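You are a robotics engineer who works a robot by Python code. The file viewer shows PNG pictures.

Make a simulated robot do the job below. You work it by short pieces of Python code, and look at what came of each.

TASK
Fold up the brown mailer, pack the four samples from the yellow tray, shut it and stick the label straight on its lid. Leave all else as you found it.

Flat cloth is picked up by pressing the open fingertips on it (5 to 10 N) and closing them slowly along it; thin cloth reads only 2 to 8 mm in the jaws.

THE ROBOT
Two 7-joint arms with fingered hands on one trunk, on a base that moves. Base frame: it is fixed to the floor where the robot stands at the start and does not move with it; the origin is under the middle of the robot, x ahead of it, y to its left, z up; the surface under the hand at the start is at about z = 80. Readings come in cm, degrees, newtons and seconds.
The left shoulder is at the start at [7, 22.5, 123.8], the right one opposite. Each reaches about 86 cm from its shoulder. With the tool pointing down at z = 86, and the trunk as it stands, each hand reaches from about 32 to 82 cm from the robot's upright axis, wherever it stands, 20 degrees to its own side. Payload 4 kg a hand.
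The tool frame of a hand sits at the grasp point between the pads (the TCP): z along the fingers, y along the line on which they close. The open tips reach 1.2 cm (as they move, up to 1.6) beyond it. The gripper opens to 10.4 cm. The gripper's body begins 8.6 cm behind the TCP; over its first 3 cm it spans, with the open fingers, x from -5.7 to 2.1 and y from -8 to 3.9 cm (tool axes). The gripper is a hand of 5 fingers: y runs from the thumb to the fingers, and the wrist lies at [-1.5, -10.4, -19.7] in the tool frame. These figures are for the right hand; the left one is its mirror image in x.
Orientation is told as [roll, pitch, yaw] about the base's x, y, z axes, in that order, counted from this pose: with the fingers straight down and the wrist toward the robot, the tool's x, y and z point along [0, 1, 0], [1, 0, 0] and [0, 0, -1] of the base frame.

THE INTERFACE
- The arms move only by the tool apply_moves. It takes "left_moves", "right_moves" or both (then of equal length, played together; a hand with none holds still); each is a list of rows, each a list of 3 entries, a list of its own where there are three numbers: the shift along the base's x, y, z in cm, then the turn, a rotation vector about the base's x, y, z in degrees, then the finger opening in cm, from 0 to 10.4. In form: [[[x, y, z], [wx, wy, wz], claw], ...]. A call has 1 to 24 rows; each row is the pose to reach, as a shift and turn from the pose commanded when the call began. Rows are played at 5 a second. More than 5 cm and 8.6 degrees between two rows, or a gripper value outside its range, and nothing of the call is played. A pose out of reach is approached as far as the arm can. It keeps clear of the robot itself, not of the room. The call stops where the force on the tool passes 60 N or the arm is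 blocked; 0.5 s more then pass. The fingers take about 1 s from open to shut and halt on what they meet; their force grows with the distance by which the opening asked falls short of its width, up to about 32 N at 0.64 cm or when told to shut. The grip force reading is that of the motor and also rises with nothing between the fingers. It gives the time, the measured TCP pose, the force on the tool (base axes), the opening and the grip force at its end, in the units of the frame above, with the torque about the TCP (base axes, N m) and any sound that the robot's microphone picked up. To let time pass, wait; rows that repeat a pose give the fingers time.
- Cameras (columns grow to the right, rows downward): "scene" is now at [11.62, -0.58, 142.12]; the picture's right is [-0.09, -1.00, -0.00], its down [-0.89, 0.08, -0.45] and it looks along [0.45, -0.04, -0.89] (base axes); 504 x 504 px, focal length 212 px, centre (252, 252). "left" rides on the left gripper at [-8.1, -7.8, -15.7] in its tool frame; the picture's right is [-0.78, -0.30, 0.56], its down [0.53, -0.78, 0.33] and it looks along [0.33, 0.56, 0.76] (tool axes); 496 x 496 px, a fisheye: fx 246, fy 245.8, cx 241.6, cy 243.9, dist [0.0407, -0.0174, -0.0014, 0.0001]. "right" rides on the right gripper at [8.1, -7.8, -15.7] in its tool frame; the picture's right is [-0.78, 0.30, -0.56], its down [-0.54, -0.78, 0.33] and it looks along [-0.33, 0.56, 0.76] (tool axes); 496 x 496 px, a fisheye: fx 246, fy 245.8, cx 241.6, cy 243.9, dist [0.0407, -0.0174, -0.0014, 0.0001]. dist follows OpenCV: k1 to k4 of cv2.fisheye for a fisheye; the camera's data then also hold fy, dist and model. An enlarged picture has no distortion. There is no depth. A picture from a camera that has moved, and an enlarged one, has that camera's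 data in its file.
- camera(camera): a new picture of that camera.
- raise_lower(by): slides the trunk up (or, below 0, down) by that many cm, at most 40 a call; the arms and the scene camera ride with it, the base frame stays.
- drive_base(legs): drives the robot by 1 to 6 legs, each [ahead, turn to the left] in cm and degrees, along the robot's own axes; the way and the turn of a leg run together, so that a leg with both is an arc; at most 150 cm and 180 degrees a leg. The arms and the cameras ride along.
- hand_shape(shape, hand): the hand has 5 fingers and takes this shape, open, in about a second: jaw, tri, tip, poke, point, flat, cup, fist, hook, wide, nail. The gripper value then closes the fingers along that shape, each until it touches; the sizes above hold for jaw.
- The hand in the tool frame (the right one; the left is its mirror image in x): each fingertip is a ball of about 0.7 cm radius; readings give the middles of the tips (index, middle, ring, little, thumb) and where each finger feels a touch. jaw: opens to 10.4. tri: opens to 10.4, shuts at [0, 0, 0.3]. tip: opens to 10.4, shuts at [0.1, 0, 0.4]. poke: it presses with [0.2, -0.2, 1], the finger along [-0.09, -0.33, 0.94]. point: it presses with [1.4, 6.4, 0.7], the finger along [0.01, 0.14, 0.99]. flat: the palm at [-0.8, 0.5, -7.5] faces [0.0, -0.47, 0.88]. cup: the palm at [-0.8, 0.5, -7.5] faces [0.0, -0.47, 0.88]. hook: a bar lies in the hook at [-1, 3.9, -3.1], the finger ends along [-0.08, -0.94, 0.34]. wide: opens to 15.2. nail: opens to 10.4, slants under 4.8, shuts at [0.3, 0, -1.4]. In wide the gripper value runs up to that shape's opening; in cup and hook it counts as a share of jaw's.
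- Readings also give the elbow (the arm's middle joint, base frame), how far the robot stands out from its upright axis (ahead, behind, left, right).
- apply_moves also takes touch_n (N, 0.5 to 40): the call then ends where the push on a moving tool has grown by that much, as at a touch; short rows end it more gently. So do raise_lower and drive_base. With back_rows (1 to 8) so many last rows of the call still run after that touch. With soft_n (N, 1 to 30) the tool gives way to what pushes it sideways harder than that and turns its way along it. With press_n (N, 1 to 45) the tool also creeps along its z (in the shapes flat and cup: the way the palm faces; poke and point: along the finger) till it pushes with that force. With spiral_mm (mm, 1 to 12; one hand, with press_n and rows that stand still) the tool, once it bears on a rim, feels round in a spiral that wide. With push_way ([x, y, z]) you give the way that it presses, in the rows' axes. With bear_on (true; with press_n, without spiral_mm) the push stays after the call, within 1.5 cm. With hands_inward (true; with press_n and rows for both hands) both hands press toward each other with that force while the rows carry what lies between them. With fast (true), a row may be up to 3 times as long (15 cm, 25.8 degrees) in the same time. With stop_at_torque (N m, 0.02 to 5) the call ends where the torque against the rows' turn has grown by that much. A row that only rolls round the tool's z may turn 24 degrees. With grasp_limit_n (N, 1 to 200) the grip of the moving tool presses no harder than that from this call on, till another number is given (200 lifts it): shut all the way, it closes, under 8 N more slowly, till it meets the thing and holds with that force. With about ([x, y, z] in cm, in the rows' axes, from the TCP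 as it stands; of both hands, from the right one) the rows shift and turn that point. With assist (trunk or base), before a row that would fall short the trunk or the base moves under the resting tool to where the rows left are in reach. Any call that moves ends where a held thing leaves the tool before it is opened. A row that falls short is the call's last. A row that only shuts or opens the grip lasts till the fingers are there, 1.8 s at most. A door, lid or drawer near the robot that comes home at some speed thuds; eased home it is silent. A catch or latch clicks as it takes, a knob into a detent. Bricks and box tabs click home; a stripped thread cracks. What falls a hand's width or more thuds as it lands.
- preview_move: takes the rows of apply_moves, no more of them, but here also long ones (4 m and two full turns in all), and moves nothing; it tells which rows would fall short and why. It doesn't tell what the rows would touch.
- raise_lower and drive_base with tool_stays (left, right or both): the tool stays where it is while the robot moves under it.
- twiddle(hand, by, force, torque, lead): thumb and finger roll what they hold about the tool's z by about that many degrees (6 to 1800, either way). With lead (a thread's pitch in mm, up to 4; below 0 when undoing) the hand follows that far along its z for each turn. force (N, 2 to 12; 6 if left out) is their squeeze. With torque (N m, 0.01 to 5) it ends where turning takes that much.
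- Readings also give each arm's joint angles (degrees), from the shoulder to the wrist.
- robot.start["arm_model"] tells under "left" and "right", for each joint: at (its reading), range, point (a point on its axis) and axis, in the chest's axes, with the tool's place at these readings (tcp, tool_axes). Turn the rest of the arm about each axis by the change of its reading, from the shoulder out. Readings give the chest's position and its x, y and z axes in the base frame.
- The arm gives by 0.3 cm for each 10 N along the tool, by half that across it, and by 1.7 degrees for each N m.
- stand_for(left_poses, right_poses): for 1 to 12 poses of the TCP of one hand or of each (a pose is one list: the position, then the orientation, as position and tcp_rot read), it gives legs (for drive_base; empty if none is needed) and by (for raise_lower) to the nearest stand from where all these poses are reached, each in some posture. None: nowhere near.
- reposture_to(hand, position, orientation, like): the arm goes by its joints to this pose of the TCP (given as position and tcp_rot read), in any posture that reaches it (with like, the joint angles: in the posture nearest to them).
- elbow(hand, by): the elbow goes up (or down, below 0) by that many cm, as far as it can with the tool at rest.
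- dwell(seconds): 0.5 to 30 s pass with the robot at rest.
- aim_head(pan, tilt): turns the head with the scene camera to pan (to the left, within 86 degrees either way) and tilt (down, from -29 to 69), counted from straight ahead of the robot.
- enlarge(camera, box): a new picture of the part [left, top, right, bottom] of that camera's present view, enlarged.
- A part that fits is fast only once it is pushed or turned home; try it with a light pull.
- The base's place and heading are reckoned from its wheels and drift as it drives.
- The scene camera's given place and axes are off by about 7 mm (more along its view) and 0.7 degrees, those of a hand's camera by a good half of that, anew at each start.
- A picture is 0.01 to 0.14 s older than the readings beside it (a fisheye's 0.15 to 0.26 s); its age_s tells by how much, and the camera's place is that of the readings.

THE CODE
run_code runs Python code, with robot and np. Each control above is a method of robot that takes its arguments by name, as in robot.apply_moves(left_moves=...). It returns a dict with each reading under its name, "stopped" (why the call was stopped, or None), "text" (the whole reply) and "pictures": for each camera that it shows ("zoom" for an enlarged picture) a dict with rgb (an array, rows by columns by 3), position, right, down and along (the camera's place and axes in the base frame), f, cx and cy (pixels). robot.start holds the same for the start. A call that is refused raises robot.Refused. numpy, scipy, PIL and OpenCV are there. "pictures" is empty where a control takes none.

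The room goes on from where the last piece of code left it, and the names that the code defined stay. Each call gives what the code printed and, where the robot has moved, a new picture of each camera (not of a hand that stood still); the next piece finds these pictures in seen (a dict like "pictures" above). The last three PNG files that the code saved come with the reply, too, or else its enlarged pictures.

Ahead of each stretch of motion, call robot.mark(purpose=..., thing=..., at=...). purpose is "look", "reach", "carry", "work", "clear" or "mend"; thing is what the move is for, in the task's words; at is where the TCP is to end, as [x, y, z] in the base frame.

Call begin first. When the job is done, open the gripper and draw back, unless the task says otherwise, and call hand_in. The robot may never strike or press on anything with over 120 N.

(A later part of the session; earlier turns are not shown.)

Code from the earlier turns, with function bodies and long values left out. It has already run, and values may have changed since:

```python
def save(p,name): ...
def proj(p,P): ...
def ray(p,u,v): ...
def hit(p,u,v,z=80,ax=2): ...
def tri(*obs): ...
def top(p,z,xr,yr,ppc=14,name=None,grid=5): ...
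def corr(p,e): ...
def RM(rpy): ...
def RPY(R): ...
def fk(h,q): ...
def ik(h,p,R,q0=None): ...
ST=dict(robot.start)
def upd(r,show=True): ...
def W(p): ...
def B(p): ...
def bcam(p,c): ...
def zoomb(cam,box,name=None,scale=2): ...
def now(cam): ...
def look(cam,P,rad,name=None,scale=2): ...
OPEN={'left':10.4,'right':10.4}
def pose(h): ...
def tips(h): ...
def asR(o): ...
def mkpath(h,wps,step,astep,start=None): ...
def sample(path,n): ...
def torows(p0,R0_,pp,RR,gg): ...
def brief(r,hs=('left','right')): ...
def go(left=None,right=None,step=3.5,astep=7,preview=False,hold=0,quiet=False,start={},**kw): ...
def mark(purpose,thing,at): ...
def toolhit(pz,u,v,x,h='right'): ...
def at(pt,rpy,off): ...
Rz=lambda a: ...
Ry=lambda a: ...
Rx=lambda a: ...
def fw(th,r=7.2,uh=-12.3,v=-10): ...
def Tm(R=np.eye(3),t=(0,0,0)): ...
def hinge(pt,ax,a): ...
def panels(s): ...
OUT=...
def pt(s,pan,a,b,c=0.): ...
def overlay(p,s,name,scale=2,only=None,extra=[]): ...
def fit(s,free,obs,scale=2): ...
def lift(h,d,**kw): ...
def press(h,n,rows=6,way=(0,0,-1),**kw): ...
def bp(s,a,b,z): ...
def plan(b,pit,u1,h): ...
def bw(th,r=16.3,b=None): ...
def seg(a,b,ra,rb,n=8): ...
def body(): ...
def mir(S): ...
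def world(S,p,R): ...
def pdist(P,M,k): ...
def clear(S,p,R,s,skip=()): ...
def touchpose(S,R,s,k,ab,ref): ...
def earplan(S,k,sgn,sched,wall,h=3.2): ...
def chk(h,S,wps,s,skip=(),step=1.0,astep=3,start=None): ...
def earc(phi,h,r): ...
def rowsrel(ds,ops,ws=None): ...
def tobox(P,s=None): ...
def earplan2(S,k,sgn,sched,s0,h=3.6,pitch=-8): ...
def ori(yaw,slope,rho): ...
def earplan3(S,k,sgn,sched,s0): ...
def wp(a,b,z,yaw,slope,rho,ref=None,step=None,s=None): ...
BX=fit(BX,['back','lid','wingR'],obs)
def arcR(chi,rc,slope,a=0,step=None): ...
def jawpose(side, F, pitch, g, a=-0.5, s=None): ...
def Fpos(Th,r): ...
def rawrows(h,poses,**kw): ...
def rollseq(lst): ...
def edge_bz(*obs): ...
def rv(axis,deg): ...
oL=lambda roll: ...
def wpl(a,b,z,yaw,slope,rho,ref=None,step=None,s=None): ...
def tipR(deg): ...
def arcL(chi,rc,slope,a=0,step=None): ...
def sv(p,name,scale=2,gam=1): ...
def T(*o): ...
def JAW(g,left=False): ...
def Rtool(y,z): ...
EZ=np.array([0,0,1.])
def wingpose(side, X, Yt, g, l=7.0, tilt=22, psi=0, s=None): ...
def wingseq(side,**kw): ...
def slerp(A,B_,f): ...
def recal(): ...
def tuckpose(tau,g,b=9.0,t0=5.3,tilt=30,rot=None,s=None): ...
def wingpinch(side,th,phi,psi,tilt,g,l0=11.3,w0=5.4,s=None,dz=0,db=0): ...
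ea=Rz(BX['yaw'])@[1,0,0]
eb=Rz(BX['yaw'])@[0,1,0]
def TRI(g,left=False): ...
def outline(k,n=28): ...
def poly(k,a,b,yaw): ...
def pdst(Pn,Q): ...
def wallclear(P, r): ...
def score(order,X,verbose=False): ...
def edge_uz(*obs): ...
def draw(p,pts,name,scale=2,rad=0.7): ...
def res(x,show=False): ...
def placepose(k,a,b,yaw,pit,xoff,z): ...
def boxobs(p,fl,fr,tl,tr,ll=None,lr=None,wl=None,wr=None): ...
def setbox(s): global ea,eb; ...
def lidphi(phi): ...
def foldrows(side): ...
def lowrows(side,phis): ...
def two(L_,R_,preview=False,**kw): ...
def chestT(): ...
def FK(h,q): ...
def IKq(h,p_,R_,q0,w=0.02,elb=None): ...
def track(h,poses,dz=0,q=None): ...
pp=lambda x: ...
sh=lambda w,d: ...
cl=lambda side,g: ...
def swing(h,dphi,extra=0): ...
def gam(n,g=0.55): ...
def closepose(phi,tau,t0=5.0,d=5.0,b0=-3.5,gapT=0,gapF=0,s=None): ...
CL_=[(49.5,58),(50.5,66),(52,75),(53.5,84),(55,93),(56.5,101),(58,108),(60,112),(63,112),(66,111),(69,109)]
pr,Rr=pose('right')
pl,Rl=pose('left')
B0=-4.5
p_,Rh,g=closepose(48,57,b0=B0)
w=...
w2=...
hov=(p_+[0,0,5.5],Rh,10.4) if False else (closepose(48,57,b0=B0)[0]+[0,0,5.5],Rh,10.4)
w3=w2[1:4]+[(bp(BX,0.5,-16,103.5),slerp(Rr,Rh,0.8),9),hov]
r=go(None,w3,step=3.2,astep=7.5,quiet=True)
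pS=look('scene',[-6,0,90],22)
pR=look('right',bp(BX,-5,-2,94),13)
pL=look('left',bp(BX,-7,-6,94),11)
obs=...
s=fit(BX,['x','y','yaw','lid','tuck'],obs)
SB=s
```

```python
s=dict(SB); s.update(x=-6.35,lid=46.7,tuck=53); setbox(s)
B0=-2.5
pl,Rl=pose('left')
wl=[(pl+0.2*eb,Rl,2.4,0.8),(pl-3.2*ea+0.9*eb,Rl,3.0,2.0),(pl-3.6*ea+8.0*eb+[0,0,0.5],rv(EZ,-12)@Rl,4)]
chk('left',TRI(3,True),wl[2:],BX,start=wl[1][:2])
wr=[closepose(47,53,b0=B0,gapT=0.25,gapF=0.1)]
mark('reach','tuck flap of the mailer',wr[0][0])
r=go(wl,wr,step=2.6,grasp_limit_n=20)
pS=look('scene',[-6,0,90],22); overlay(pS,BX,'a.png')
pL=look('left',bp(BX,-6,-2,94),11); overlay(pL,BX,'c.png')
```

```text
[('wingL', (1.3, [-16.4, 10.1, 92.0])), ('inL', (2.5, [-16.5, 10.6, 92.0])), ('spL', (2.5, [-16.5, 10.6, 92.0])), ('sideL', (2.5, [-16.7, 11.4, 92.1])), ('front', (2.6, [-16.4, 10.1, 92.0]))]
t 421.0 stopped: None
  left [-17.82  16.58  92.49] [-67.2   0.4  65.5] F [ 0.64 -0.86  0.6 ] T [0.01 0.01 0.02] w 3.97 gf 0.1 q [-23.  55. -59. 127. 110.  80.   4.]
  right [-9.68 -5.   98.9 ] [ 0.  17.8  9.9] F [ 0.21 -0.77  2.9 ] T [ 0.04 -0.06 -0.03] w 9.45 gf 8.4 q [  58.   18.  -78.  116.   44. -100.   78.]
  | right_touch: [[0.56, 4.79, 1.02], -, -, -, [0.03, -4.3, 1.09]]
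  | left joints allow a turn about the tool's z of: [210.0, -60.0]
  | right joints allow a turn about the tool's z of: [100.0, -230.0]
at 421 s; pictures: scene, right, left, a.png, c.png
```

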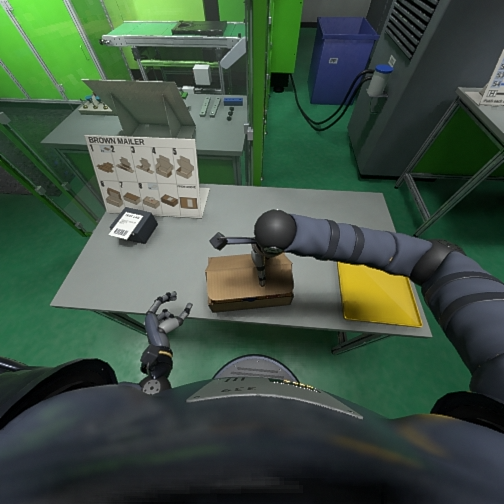

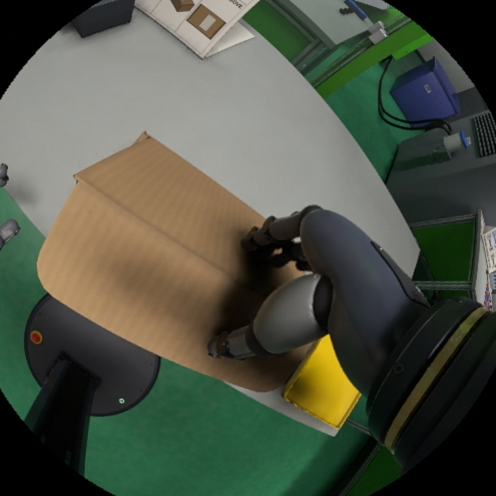

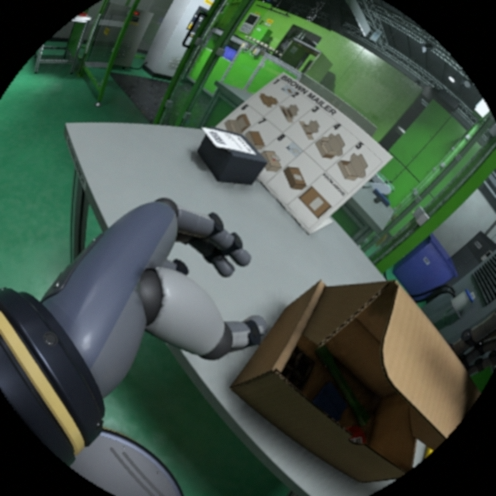

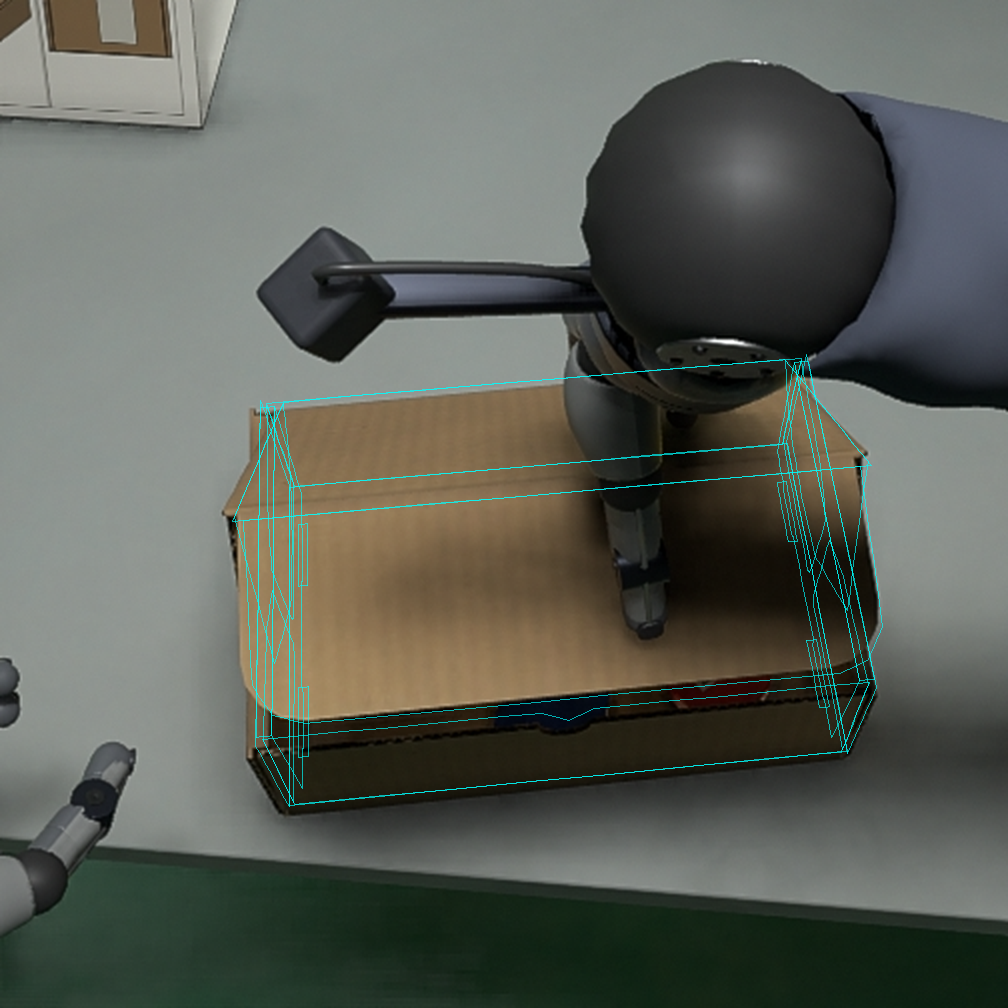

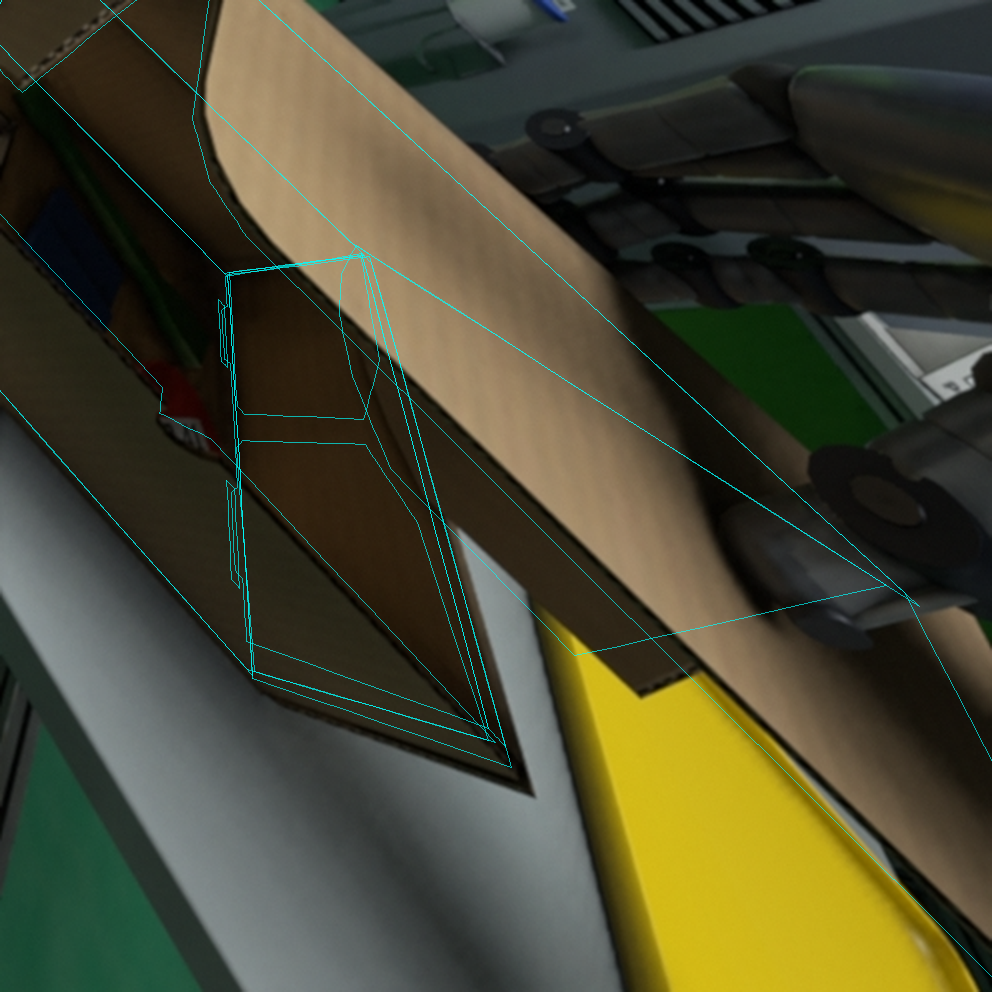

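```python
pS=look('scene',bp(BX,0,0,90),20,'s.png'); overlay(pS,BX,'s_o.png',only=['floor','front','lid','tuck','sideL','sideR'])
pL=look('left',bp(BX,-5,0,91),15,'l.png')
pR=now('right'); overlay(pR,BX,'r_o.png',only=['floor','front','lid','tuck','sideL','sideR'])
print(OUT['tuck'],OUT['front'],OUT['lid'],OUT['wingL'])
```

```text
[(32.65, -11.4), (38.7, -11.2), (39.8, -10.5), (40.2, -9.4), (40.2, 9.4), (39.8, 10.5), (38.7, 11.2), (32.65, 11.4)] [(-8.2, -12.6), (-16.5, -12.6), (-16.5, -1.1), (-15.4, 0), (-16.5, 1.1), (-16.5, 12.6), (-8.2, 12.6)] [(16.5, -11.8), (32.65, -11.8), (32.65, 11.8), (16.5, 11.8)] [(16.7, 11.8), (17.1, 13.6), (18.3, 15.4), (20.4, 17.3), (23.4, 19.1), (29.25, 19.1), (32.2, 11.8)]
at 421 s; pictures: s_o.png, l.png, r_o.png
```

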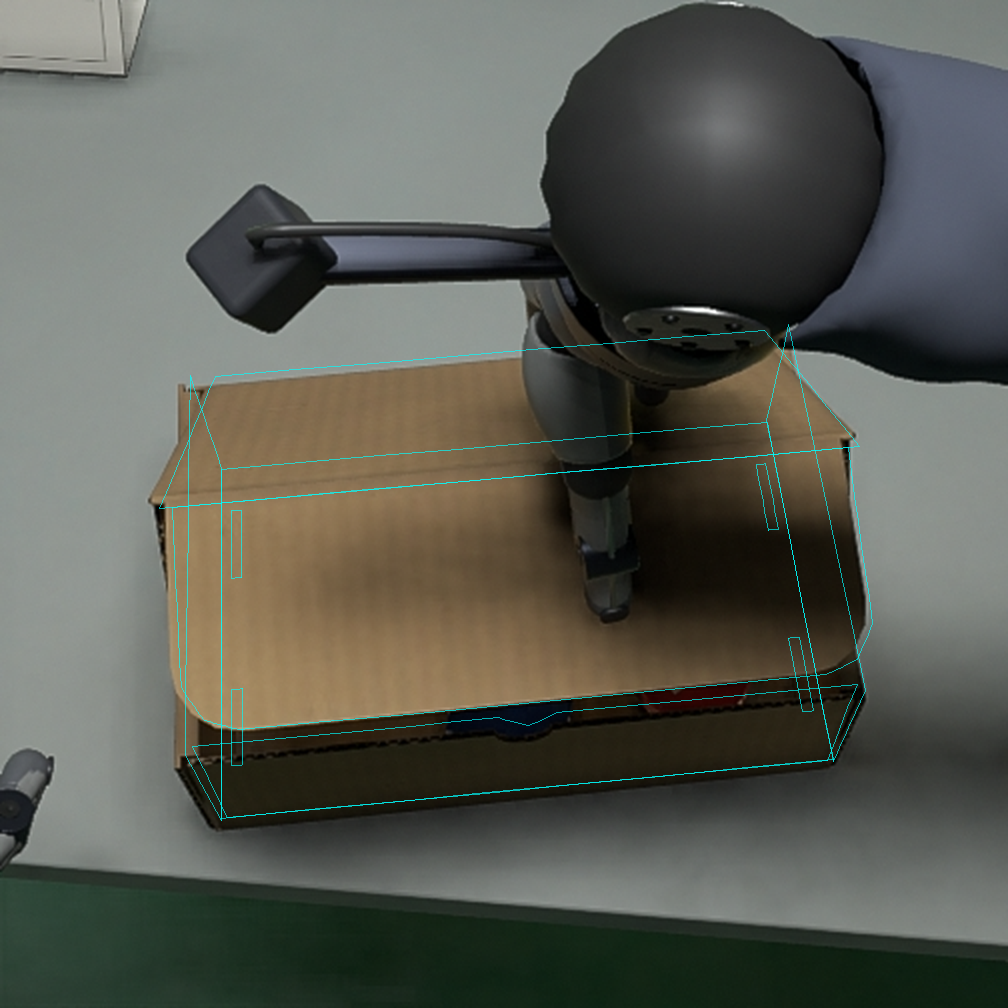

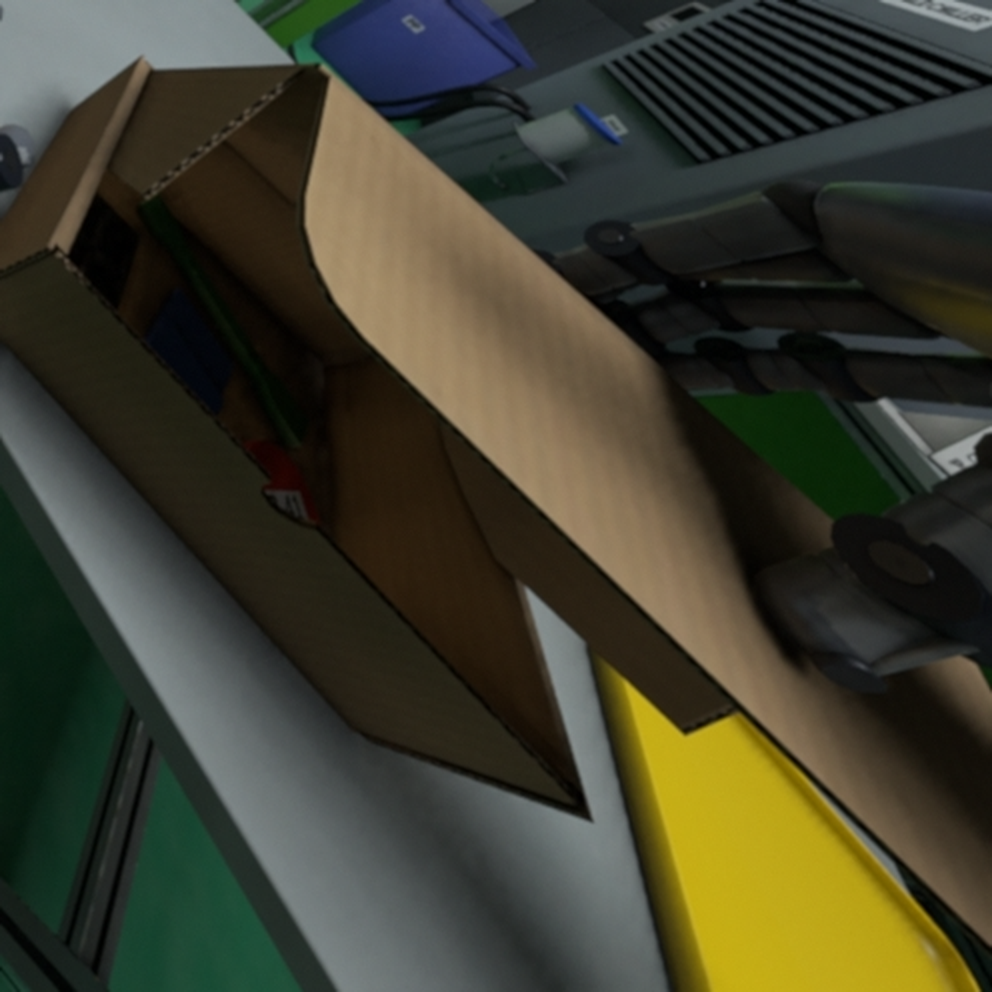

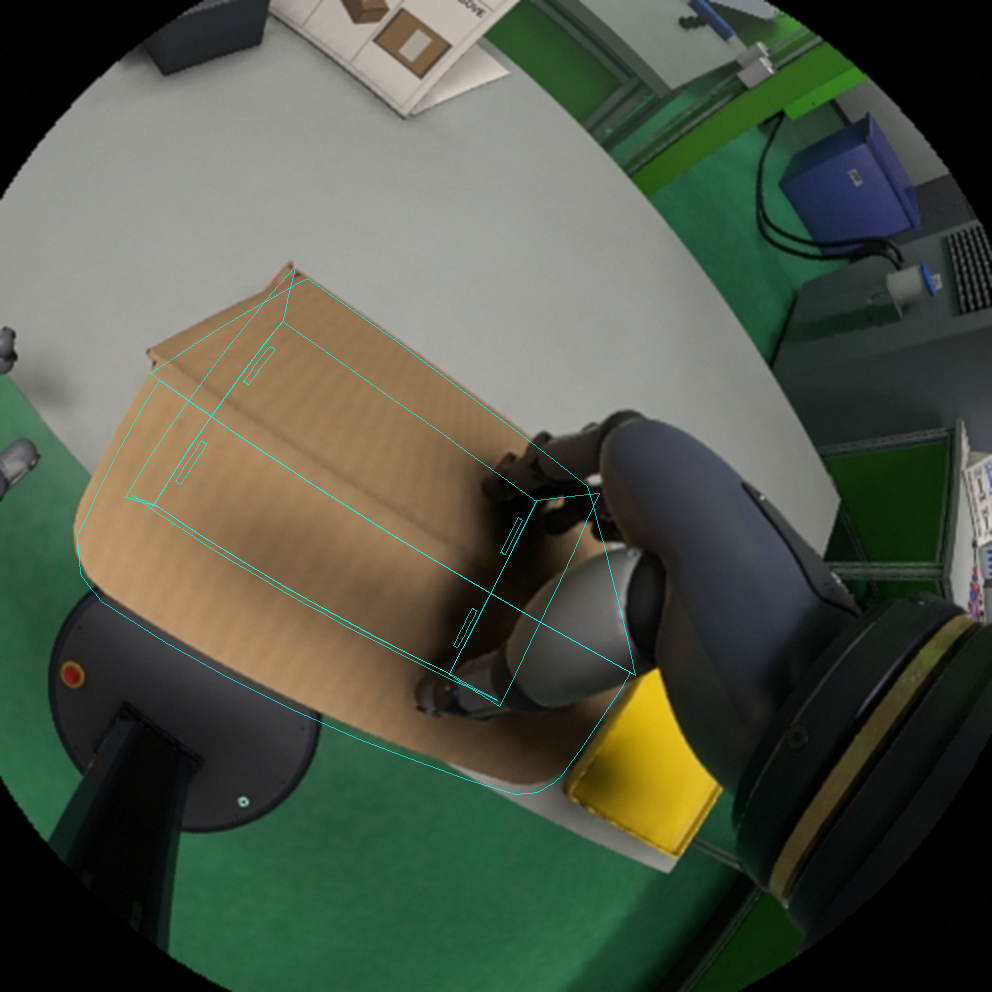

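```python
obs=[(pS,'lid',32.65,11.8,153,502),(pS,'lid',32.65,-11.8,852,438),(pS,'floor',-8.2,12.85,219,827),(pS,'floor',-8.2,-12.85,835,764),
(pS,'front',-16.5,12.6,183,765),(pS,'front',-16.5,-12.6,862,692),(pS,'sideL',8.2,21.25,182,386),(pS,'front',-15.4,0,526,737),
(pR,'lid',32.65,11.8,150,355),(pR,'sideL',8.2,21.25,290,264),
(pL,'front',-16.5,-12.6,588,817),(pL,'floor',-8.2,-12.85,361,736),(pL,'front',-16.5,12.6,55,252),(pL,'lid',32.65,11.8,318,68),
(pS,'tuck',40.2,9.4,240,729),(pS,'tuck',40.2,-9.4,820,674)]
s1=fit(BX,['x','y','yaw','lid','tuck','front'],obs)
overlay(pS,s1,'s_o.png',only=['floor','front','lid','tuck','sideL','sideR'])
overlay(pL,s1,'l_o.png',only=['floor','front','lid','tuck','sideL','sideR','wingL','wingR'])
overlay(pR,s1,'r_o.png',only=['floor','front','lid','tuck','sideL','sideR'])
print(tips('right')); print(pose('right')[0])
M=panels(s1)
for n,k in((0,'lid'),(1,'lid'),(2,'lid'),(4,'tuck')):
    print(k,(np.linalg.inv(M[k])@np.r_[tips('right')[n],1])[:3])
```

```text
{'x': -6.87, 'y': -2.06, 'yaw': 9.54, 'lid': 43.77, 'tuck': 64.83, 'front': 89.46} res cm [0.22 0.34 0.07 0.46 0.28 0.62 0.41 0.35 0.32 0.59 1.63 1.43 0.23 0.15 0.2  0.04]
[[ -5.1   -3.64  96.87]
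 [ -4.68  -5.23  96.99]
 [ -4.58  -6.85  97.39]
 [ -3.87  -8.35  98.8 ]
 [-14.12  -5.77  99.84]]
[-9.68 -5.   98.9 ]
lid [27.24 -1.85 -1.07]
lid [27.22 -3.49 -1.26]
lid [27.62 -5.1  -1.42]
tuck [37.18 -2.45 -1.35]
at 421 s; pictures: s_o.png, l_o.png, r_o.png
```

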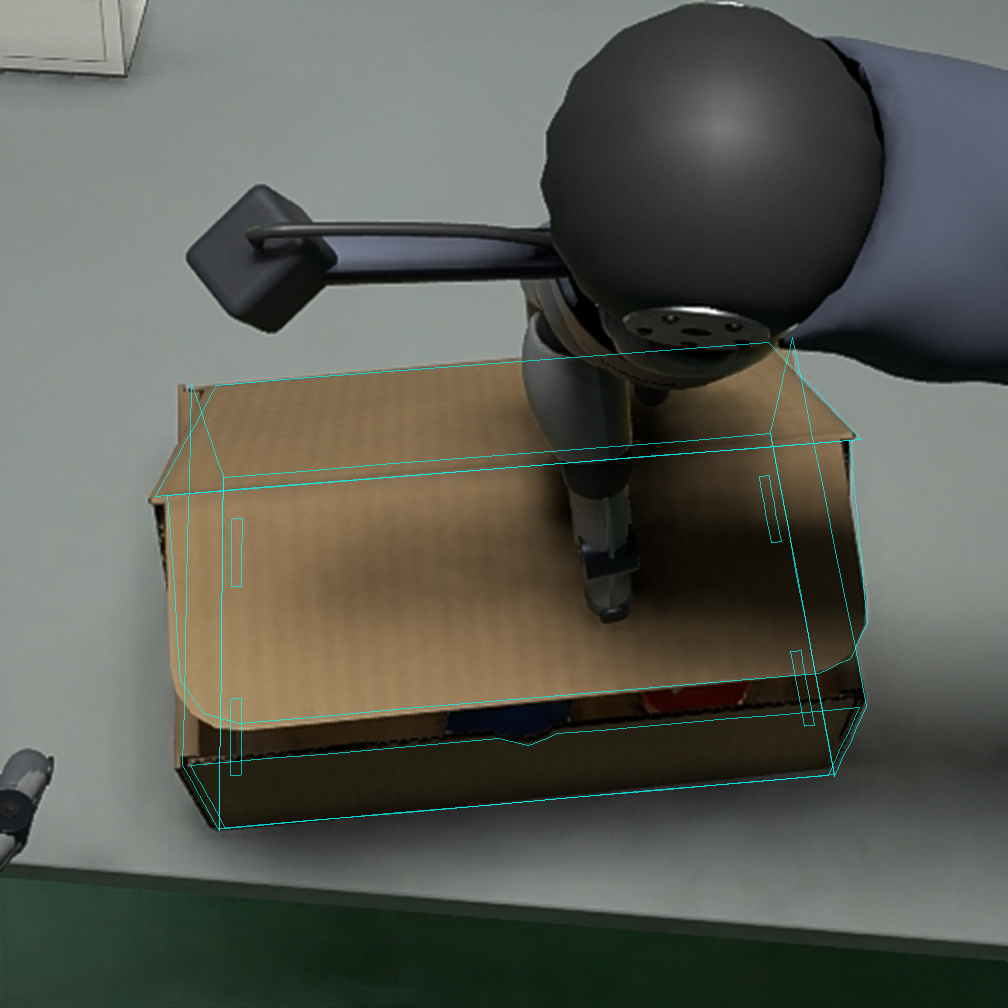

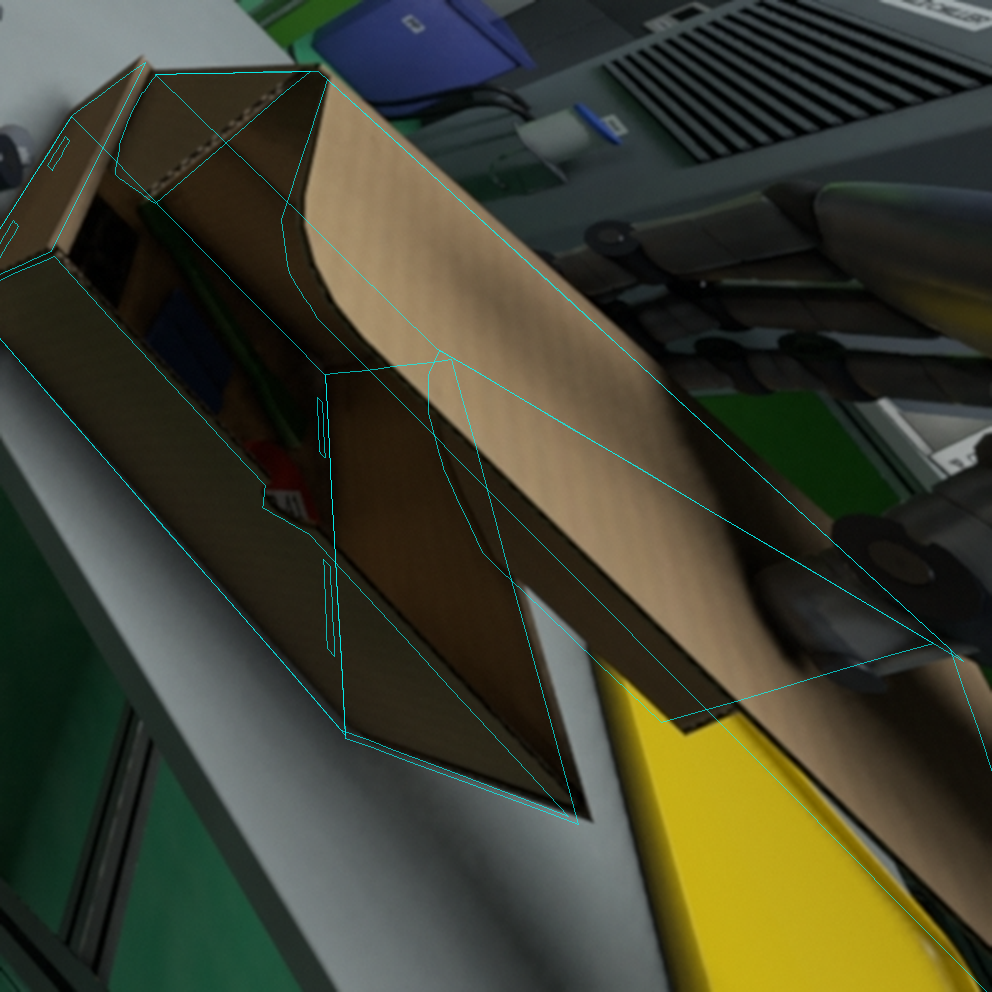

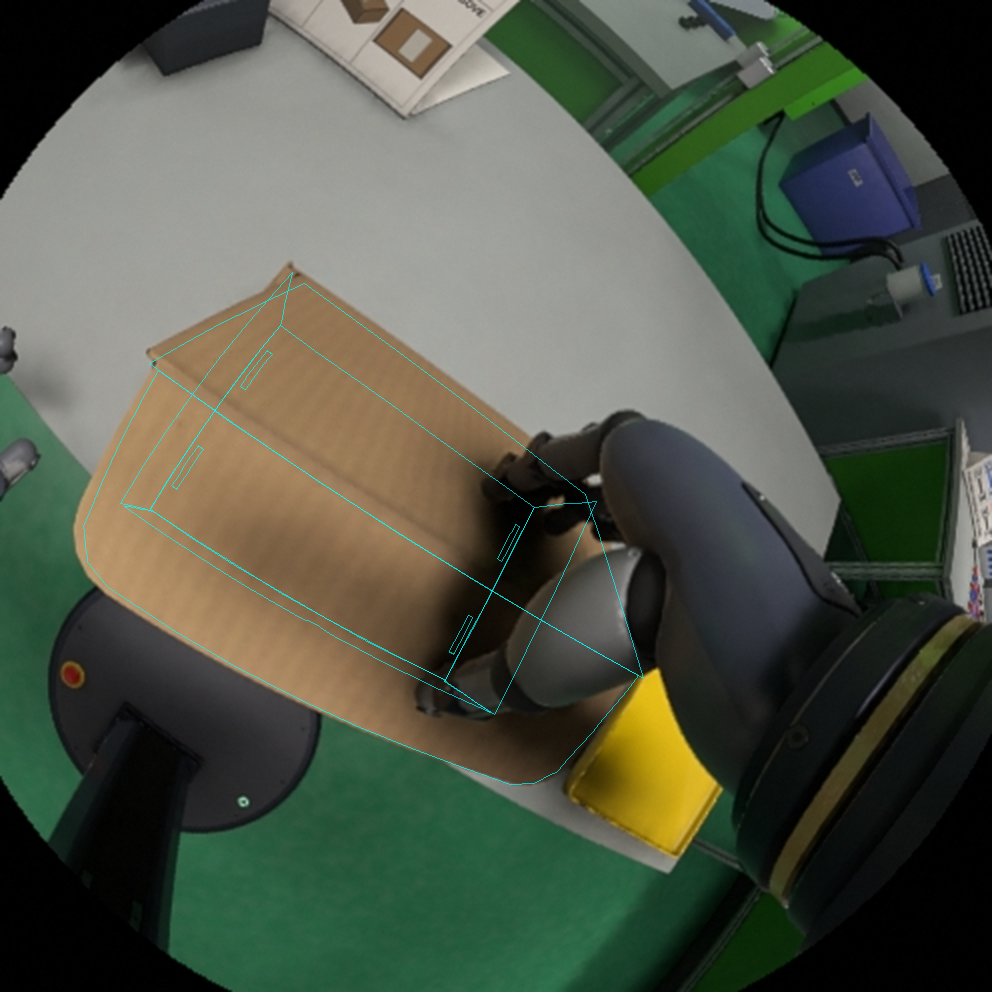

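```python
obs2=[o for o in obs if o[0] is not pL]
s1=fit(BX,['x','y','yaw','lid','tuck','front'],obs2)
M=panels(s1)
for n,k in((0,'lid'),(1,'lid'),(2,'lid'),(4,'tuck')):
    print(k,(np.linalg.inv(M[k])@np.r_[tips('right')[n],1])[:3])
s1['front']=91
for ph,ta in [(45,60)]+CL_:
    p_,R_,g_=closepose(ph,ta,b0=B0,s=s1); s2=dict(s1); s2['lid']=ph; s2['tuck']=ta
    tip=pt(s2,'tuck',40.2,0); 
    lb=lambda P:(np.linalg.inv(panels(s1)['floor'])@np.r_[P,1])[:3]
    print(ph,ta,p_,RPY(R_).round(1),round(g_,2),'tucktip',lb(tip),'thumb',lb(pt(s2,'tuck',37.65,B0,-0.985)))
print(pose('right')[0],OPEN,ST['right_gripper_width'])
```

```text
{'x': -6.6, 'y': -1.85, 'yaw': 10.42, 'lid': 44.95, 'tuck': 62.17, 'front': 89.58} res cm [0.02 0.14 0.05 0.19 0.26 0.25 0.15 0.03 0.46 0.34 0.06 0.17]
lid [27.45 -2.03 -1.05]
lid [27.45 -3.67 -1.23]
lid [27.86 -5.28 -1.38]
tuck [37.24 -2.49 -1.48]
45 60 [-9.6  -4.94 98.64] [ 0.  15.8 10.4] 7.97 tucktip [-10.57  -0.    17.7 ] thumb [-8.37 -2.5  19.32]
49.5 58 [-10.36  -5.08  97.77] [ 0.  12.3 10.4] 8.03 tucktip [-11.34   0.    16.45] thumb [-9.21 -2.5  18.16]
50.5 66 [-10.48  -5.11  97.23] [ 0.   7.3 10.4] 7.78 tucktip [-11.07   0.    15.14] thumb [-9.24 -2.5  17.16]
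52 75 [-10.6   -5.13  96.55] [ 0.   1.3 10.4] 7.44 tucktip [-10.6   -0.    13.63] thumb [-9.17 -2.5  15.96]
53.5 84 [-10.64  -5.14  95.9 ] [ 0.  -4.8 10.4] 7.05 tucktip [-9.93  0.   12.28] thumb [-8.94 -2.5  14.83]
55 93 [-10.61  -5.13  95.29] [ -0.  -10.8  10.4] 6.6 tucktip [-9.07  0.   11.1 ] thumb [-8.56 -2.5  13.79]
56.5 101 [-10.55  -5.12  94.75] [ -0.  -16.3  10.4] 6.17 tucktip [-8.19  0.   10.18] thumb [-8.14 -2.5  12.91]
58 108 [-10.48  -5.11  94.26] [ -0.  -21.3  10.4] 5.75 tucktip [-7.36  0.    9.48] thumb [-7.7  -2.5  12.19]
60 112 [-10.54  -5.12  93.75] [  0.  -25.3  10.4] 5.5 tucktip [-6.87  0.    8.85] thumb [-7.5  -2.5  11.51]
63 112 [-10.79  -5.16  93.09] [  0.  -28.3  10.4] 5.5 tucktip [-6.88  0.    8.06] thumb [-7.64 -2.5  10.68]
66 111 [-11.06  -5.21  92.42] [ -0.  -30.8  10.4] 5.56 tucktip [-6.97  0.    7.28] thumb [-7.83 -2.5   9.87]
69 109 [-11.32  -5.26  91.75] [ -0.  -32.8  10.4] 5.69 tucktip [-7.16  0.    6.49] thumb [-8.07 -2.5   9.07]
[-9.68 -5.   98.9 ] {'left': 4.0, 'right': 8.321226235723588} 9.45
at 421 s; pictures: none, as the robot has not moved
```

```python
s1['front']=90.5; s1['tuck']=60; BX.update(s1)
try: setbox(BX)
except Exception as e: print(e)
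rows=[closepose(ph,ta,b0=B0) for ph,ta in [(47.5,62),(49.5,68),(51.5,76),(53.2,84),(55,93),(56.5,101),(58,108),(59.5,112)]]
mark('work','mailer lid and tuck flap',rows[-1][0])
r=rawrows('right',rows+rows[-1:]); brief(r,['right'])
BX['lid']=59.5; BX['tuck']=112
pS=look('scene',bp(BX,0,0,90),20,'s.png'); overlay(pS,BX,'s_o.png',only=['floor','front','lid','tuck','sideL','sideR'])
pL=look('left',bp(BX,-5,0,91),15,'l.png')
pR=now('right'); overlay(pR,BX,'r_o.png',only=['floor','front','lid','tuck','sideL','sideR'])
```

```text
t 423.7 stopped: None
  right [-10.73  -5.14  93.83] [  0.  -24.4  10.7] F [-1.31  0.27  0.9 ] T [-0.03  0.01  0.  ] w 6.97 gf 5.2 q [  50.   21. -108.  125.  -20.  -98.   97.]
  | right_touch: [[0.56, 3.72, 0.83], -, [-2.8, 3.27, 0.35], -, [-0.01, -3.49, 0.85]]
  | right joints allow a turn about the tool's z of: [70.0, -120.0]
at 424 s; pictures: scene, right, s_o.png, l.png, r_o.png
```

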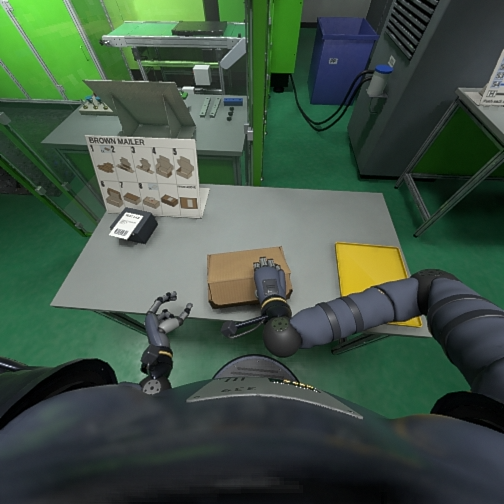

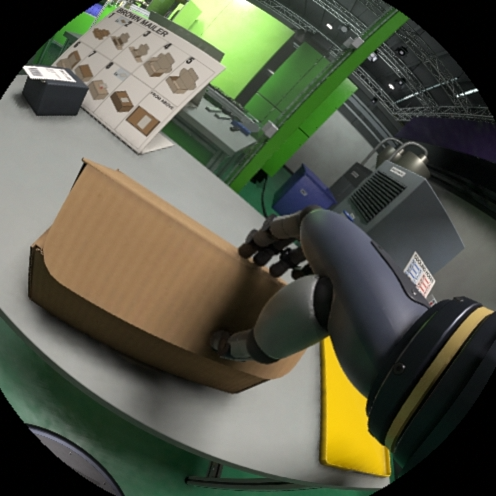

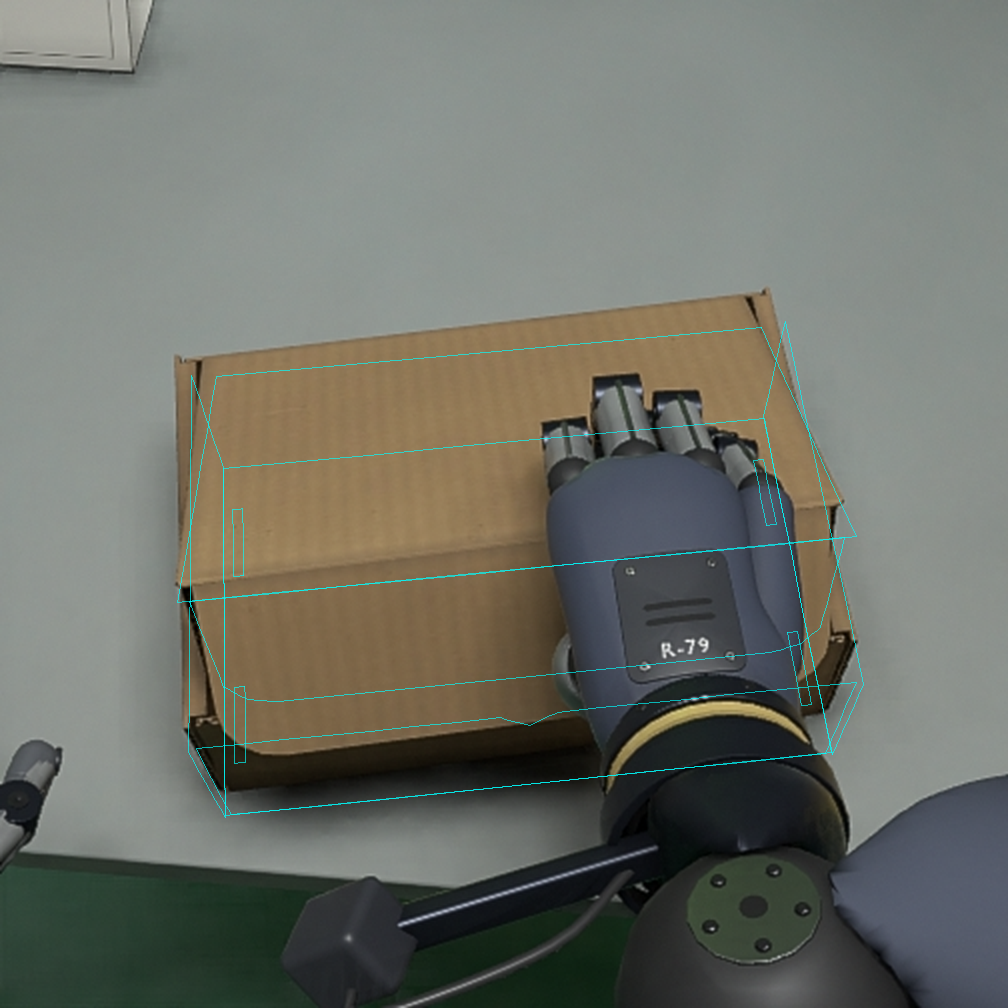

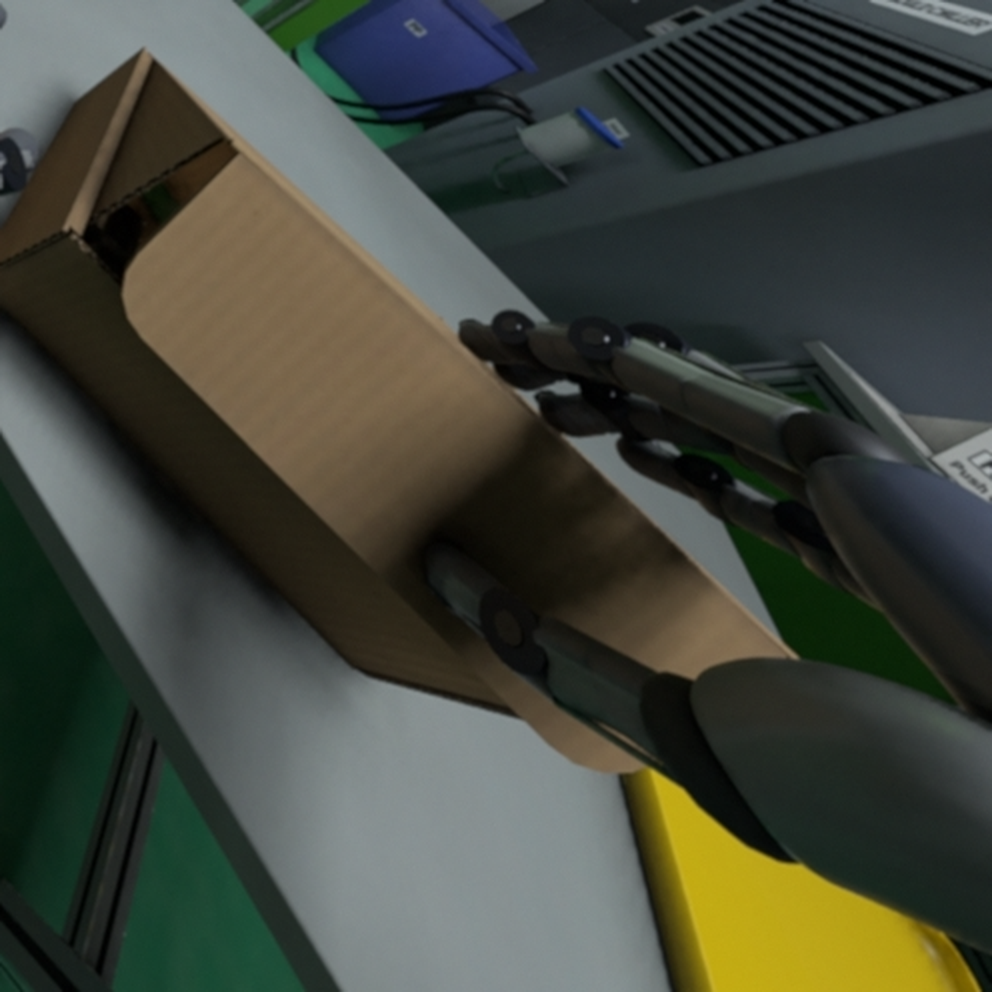

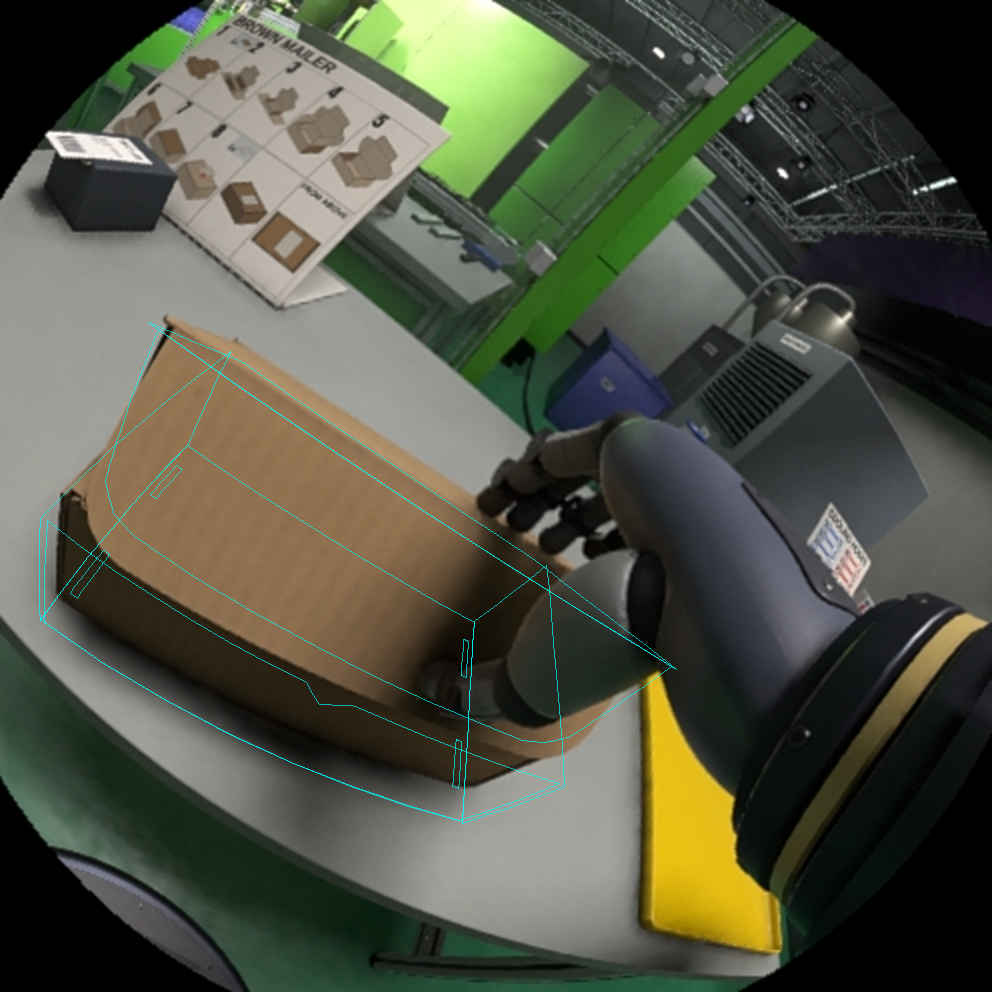

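```python
obs=[(pS,'lid',32.65,11.8,178,585),(pS,'lid',32.65,-11.8,841,502),(pS,'floor',-8.2,12.85,222,790),
(pS,'front',-16.5,12.6,188,722),(pS,'front',-16.5,-12.6,853,635),(pS,'sideL',8.2,21.25,178,357),(pS,'sideR',8.2,-21.25,769,291),
(pR,'lid',32.65,11.8,166,320),(pR,'floor',-8.2,12.85,60,598),(pR,'floor',-8.2,-12.85,470,785),(pR,'front',-16.5,12.6,64,494),
(pS,'tuck',40.2,9.4,275,754)]
s1=fit(BX,['x','y','yaw','lid','tuck'],obs)
overlay(pS,s1,'s_o.png',only=['floor','front','lid','tuck','sideL','sideR'])
overlay(pL,s1,'l_o.png',only=['floor','front','lid','tuck','sideL','sideR','wingL','wingR'])
overlay(pR,s1,'r_o.png',only=['floor','front','lid','tuck','sideL','sideR'])
M=panels(s1)
for n,k in((0,'lid'),(1,'lid'),(2,'lid'),(3,'lid'),(4,'tuck')):
    print(k,(np.linalg.inv(M[k])@np.r_[tips('right')[n],1])[:3])
lb=lambda P:(np.linalg.inv(panels(s1)['floor'])@np.r_[P,1])[:3]
print(lb(pt(s1,'tuck',40.2,0)),lb(pt(s1,'tuck',32.65,0)),[lb(t) for t in tips('right')])
print(r['text'])
```

```text
{'x': -5.14, 'y': -1.28, 'yaw': 12.0, 'lid': 61.19, 'tuck': 82.04} res cm [0.14 0.05 0.12 0.3  0.35 0.12 0.18 0.21 0.49 0.75 0.29 0.03]
lid [28.96 -2.1  -0.94]
lid [28.92 -3.86 -0.99]
lid [29.51 -5.44 -0.99]
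lid [30.41 -7.   -1.64]
tuck [38.12 -2.54 -0.29]
[-10.51  -0.     9.97] [-6.01 -0.   16.03] [array([-2.32, -2.1 , 15.09]), array([-2.26, -3.86, 15.11]), array([-2.78, -5.44, 15.4 ]), array([-3.26, -7.  , 16.4 ]), array([-9.5 , -2.54, 11.82])]
clock: 423.7
left_position: [29.77, 15.32, 92.44]
left_tcp_rot: [-67.1, 0.4, 50.5]
left_ft_force: [-0.9, -0.7, -0.2]
left_ft_torque: [0.02, 0.02, 0.01]
left_gripper_width: 3.97
left_gripper_force: 0.1
left_shape: tri
left_fingertips: [[-0.92, 2.76, 0.43], [0.87, 2.66, 0.41], [2.57, -0.67, -5.64], [3.72, -0.79, -6.19], [0.03, -2.85, 0.25]]
left_joint angles: [-22.8, 54.4, -58.7, 127.0, 109.4, 79.9, 4.4]
left_elbow: [6.61, 47.53, 111.24]
right_position: [31.02, -7.52, 93.83]
right_tcp_rot: [0.0, -24.4, -4.2]
right_ft_force: [-1.2, 0.6, 0.9]
right_ft_torque: [-0.03, 0.02, 0.0]
right_gripper_width: 6.97
right_gripper_force: 5.2
right_shape: jaw
right_fingertips: [[0.6, 4.15, 0.39], [-1.15, 4.25, 0.41], [-2.74, 3.93, -0.05], [-4.31, 3.94, -1.15], [0.01, -3.73, 0.41]]
right_touch: [[0.56, 3.72, 0.83], -, [-2.8, 3.27, 0.35], -, [-0.01, -3.49, 0.85]]
right_joint angles: [49.5, 21.3, -108.2, 124.7, -20.3, -97.9, 96.7]
right_elbow: [15.56, -38.62, 110.08]
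right joints allow a turn about the tool's z of: [70.0, -120.0]
trunk travel left (down, up): [-80.4, 13.6]
robot x, y, heading: [-5.24, 0.74, -14.6]
stands out: [43.5, 27.0, 55.7, 39.5]
chest position: [-5.82, 0.8, 130.95]
chest axes: [[0.9665, -0.2567, 0.0003], [0.2567, 0.9665, 0.0], [-0.0002, 0.0001, 1.0]]
head pan, tilt: [5.0, 58.0]
at 424 s; pictures: s_o.png, l_o.png, r_o.png
```

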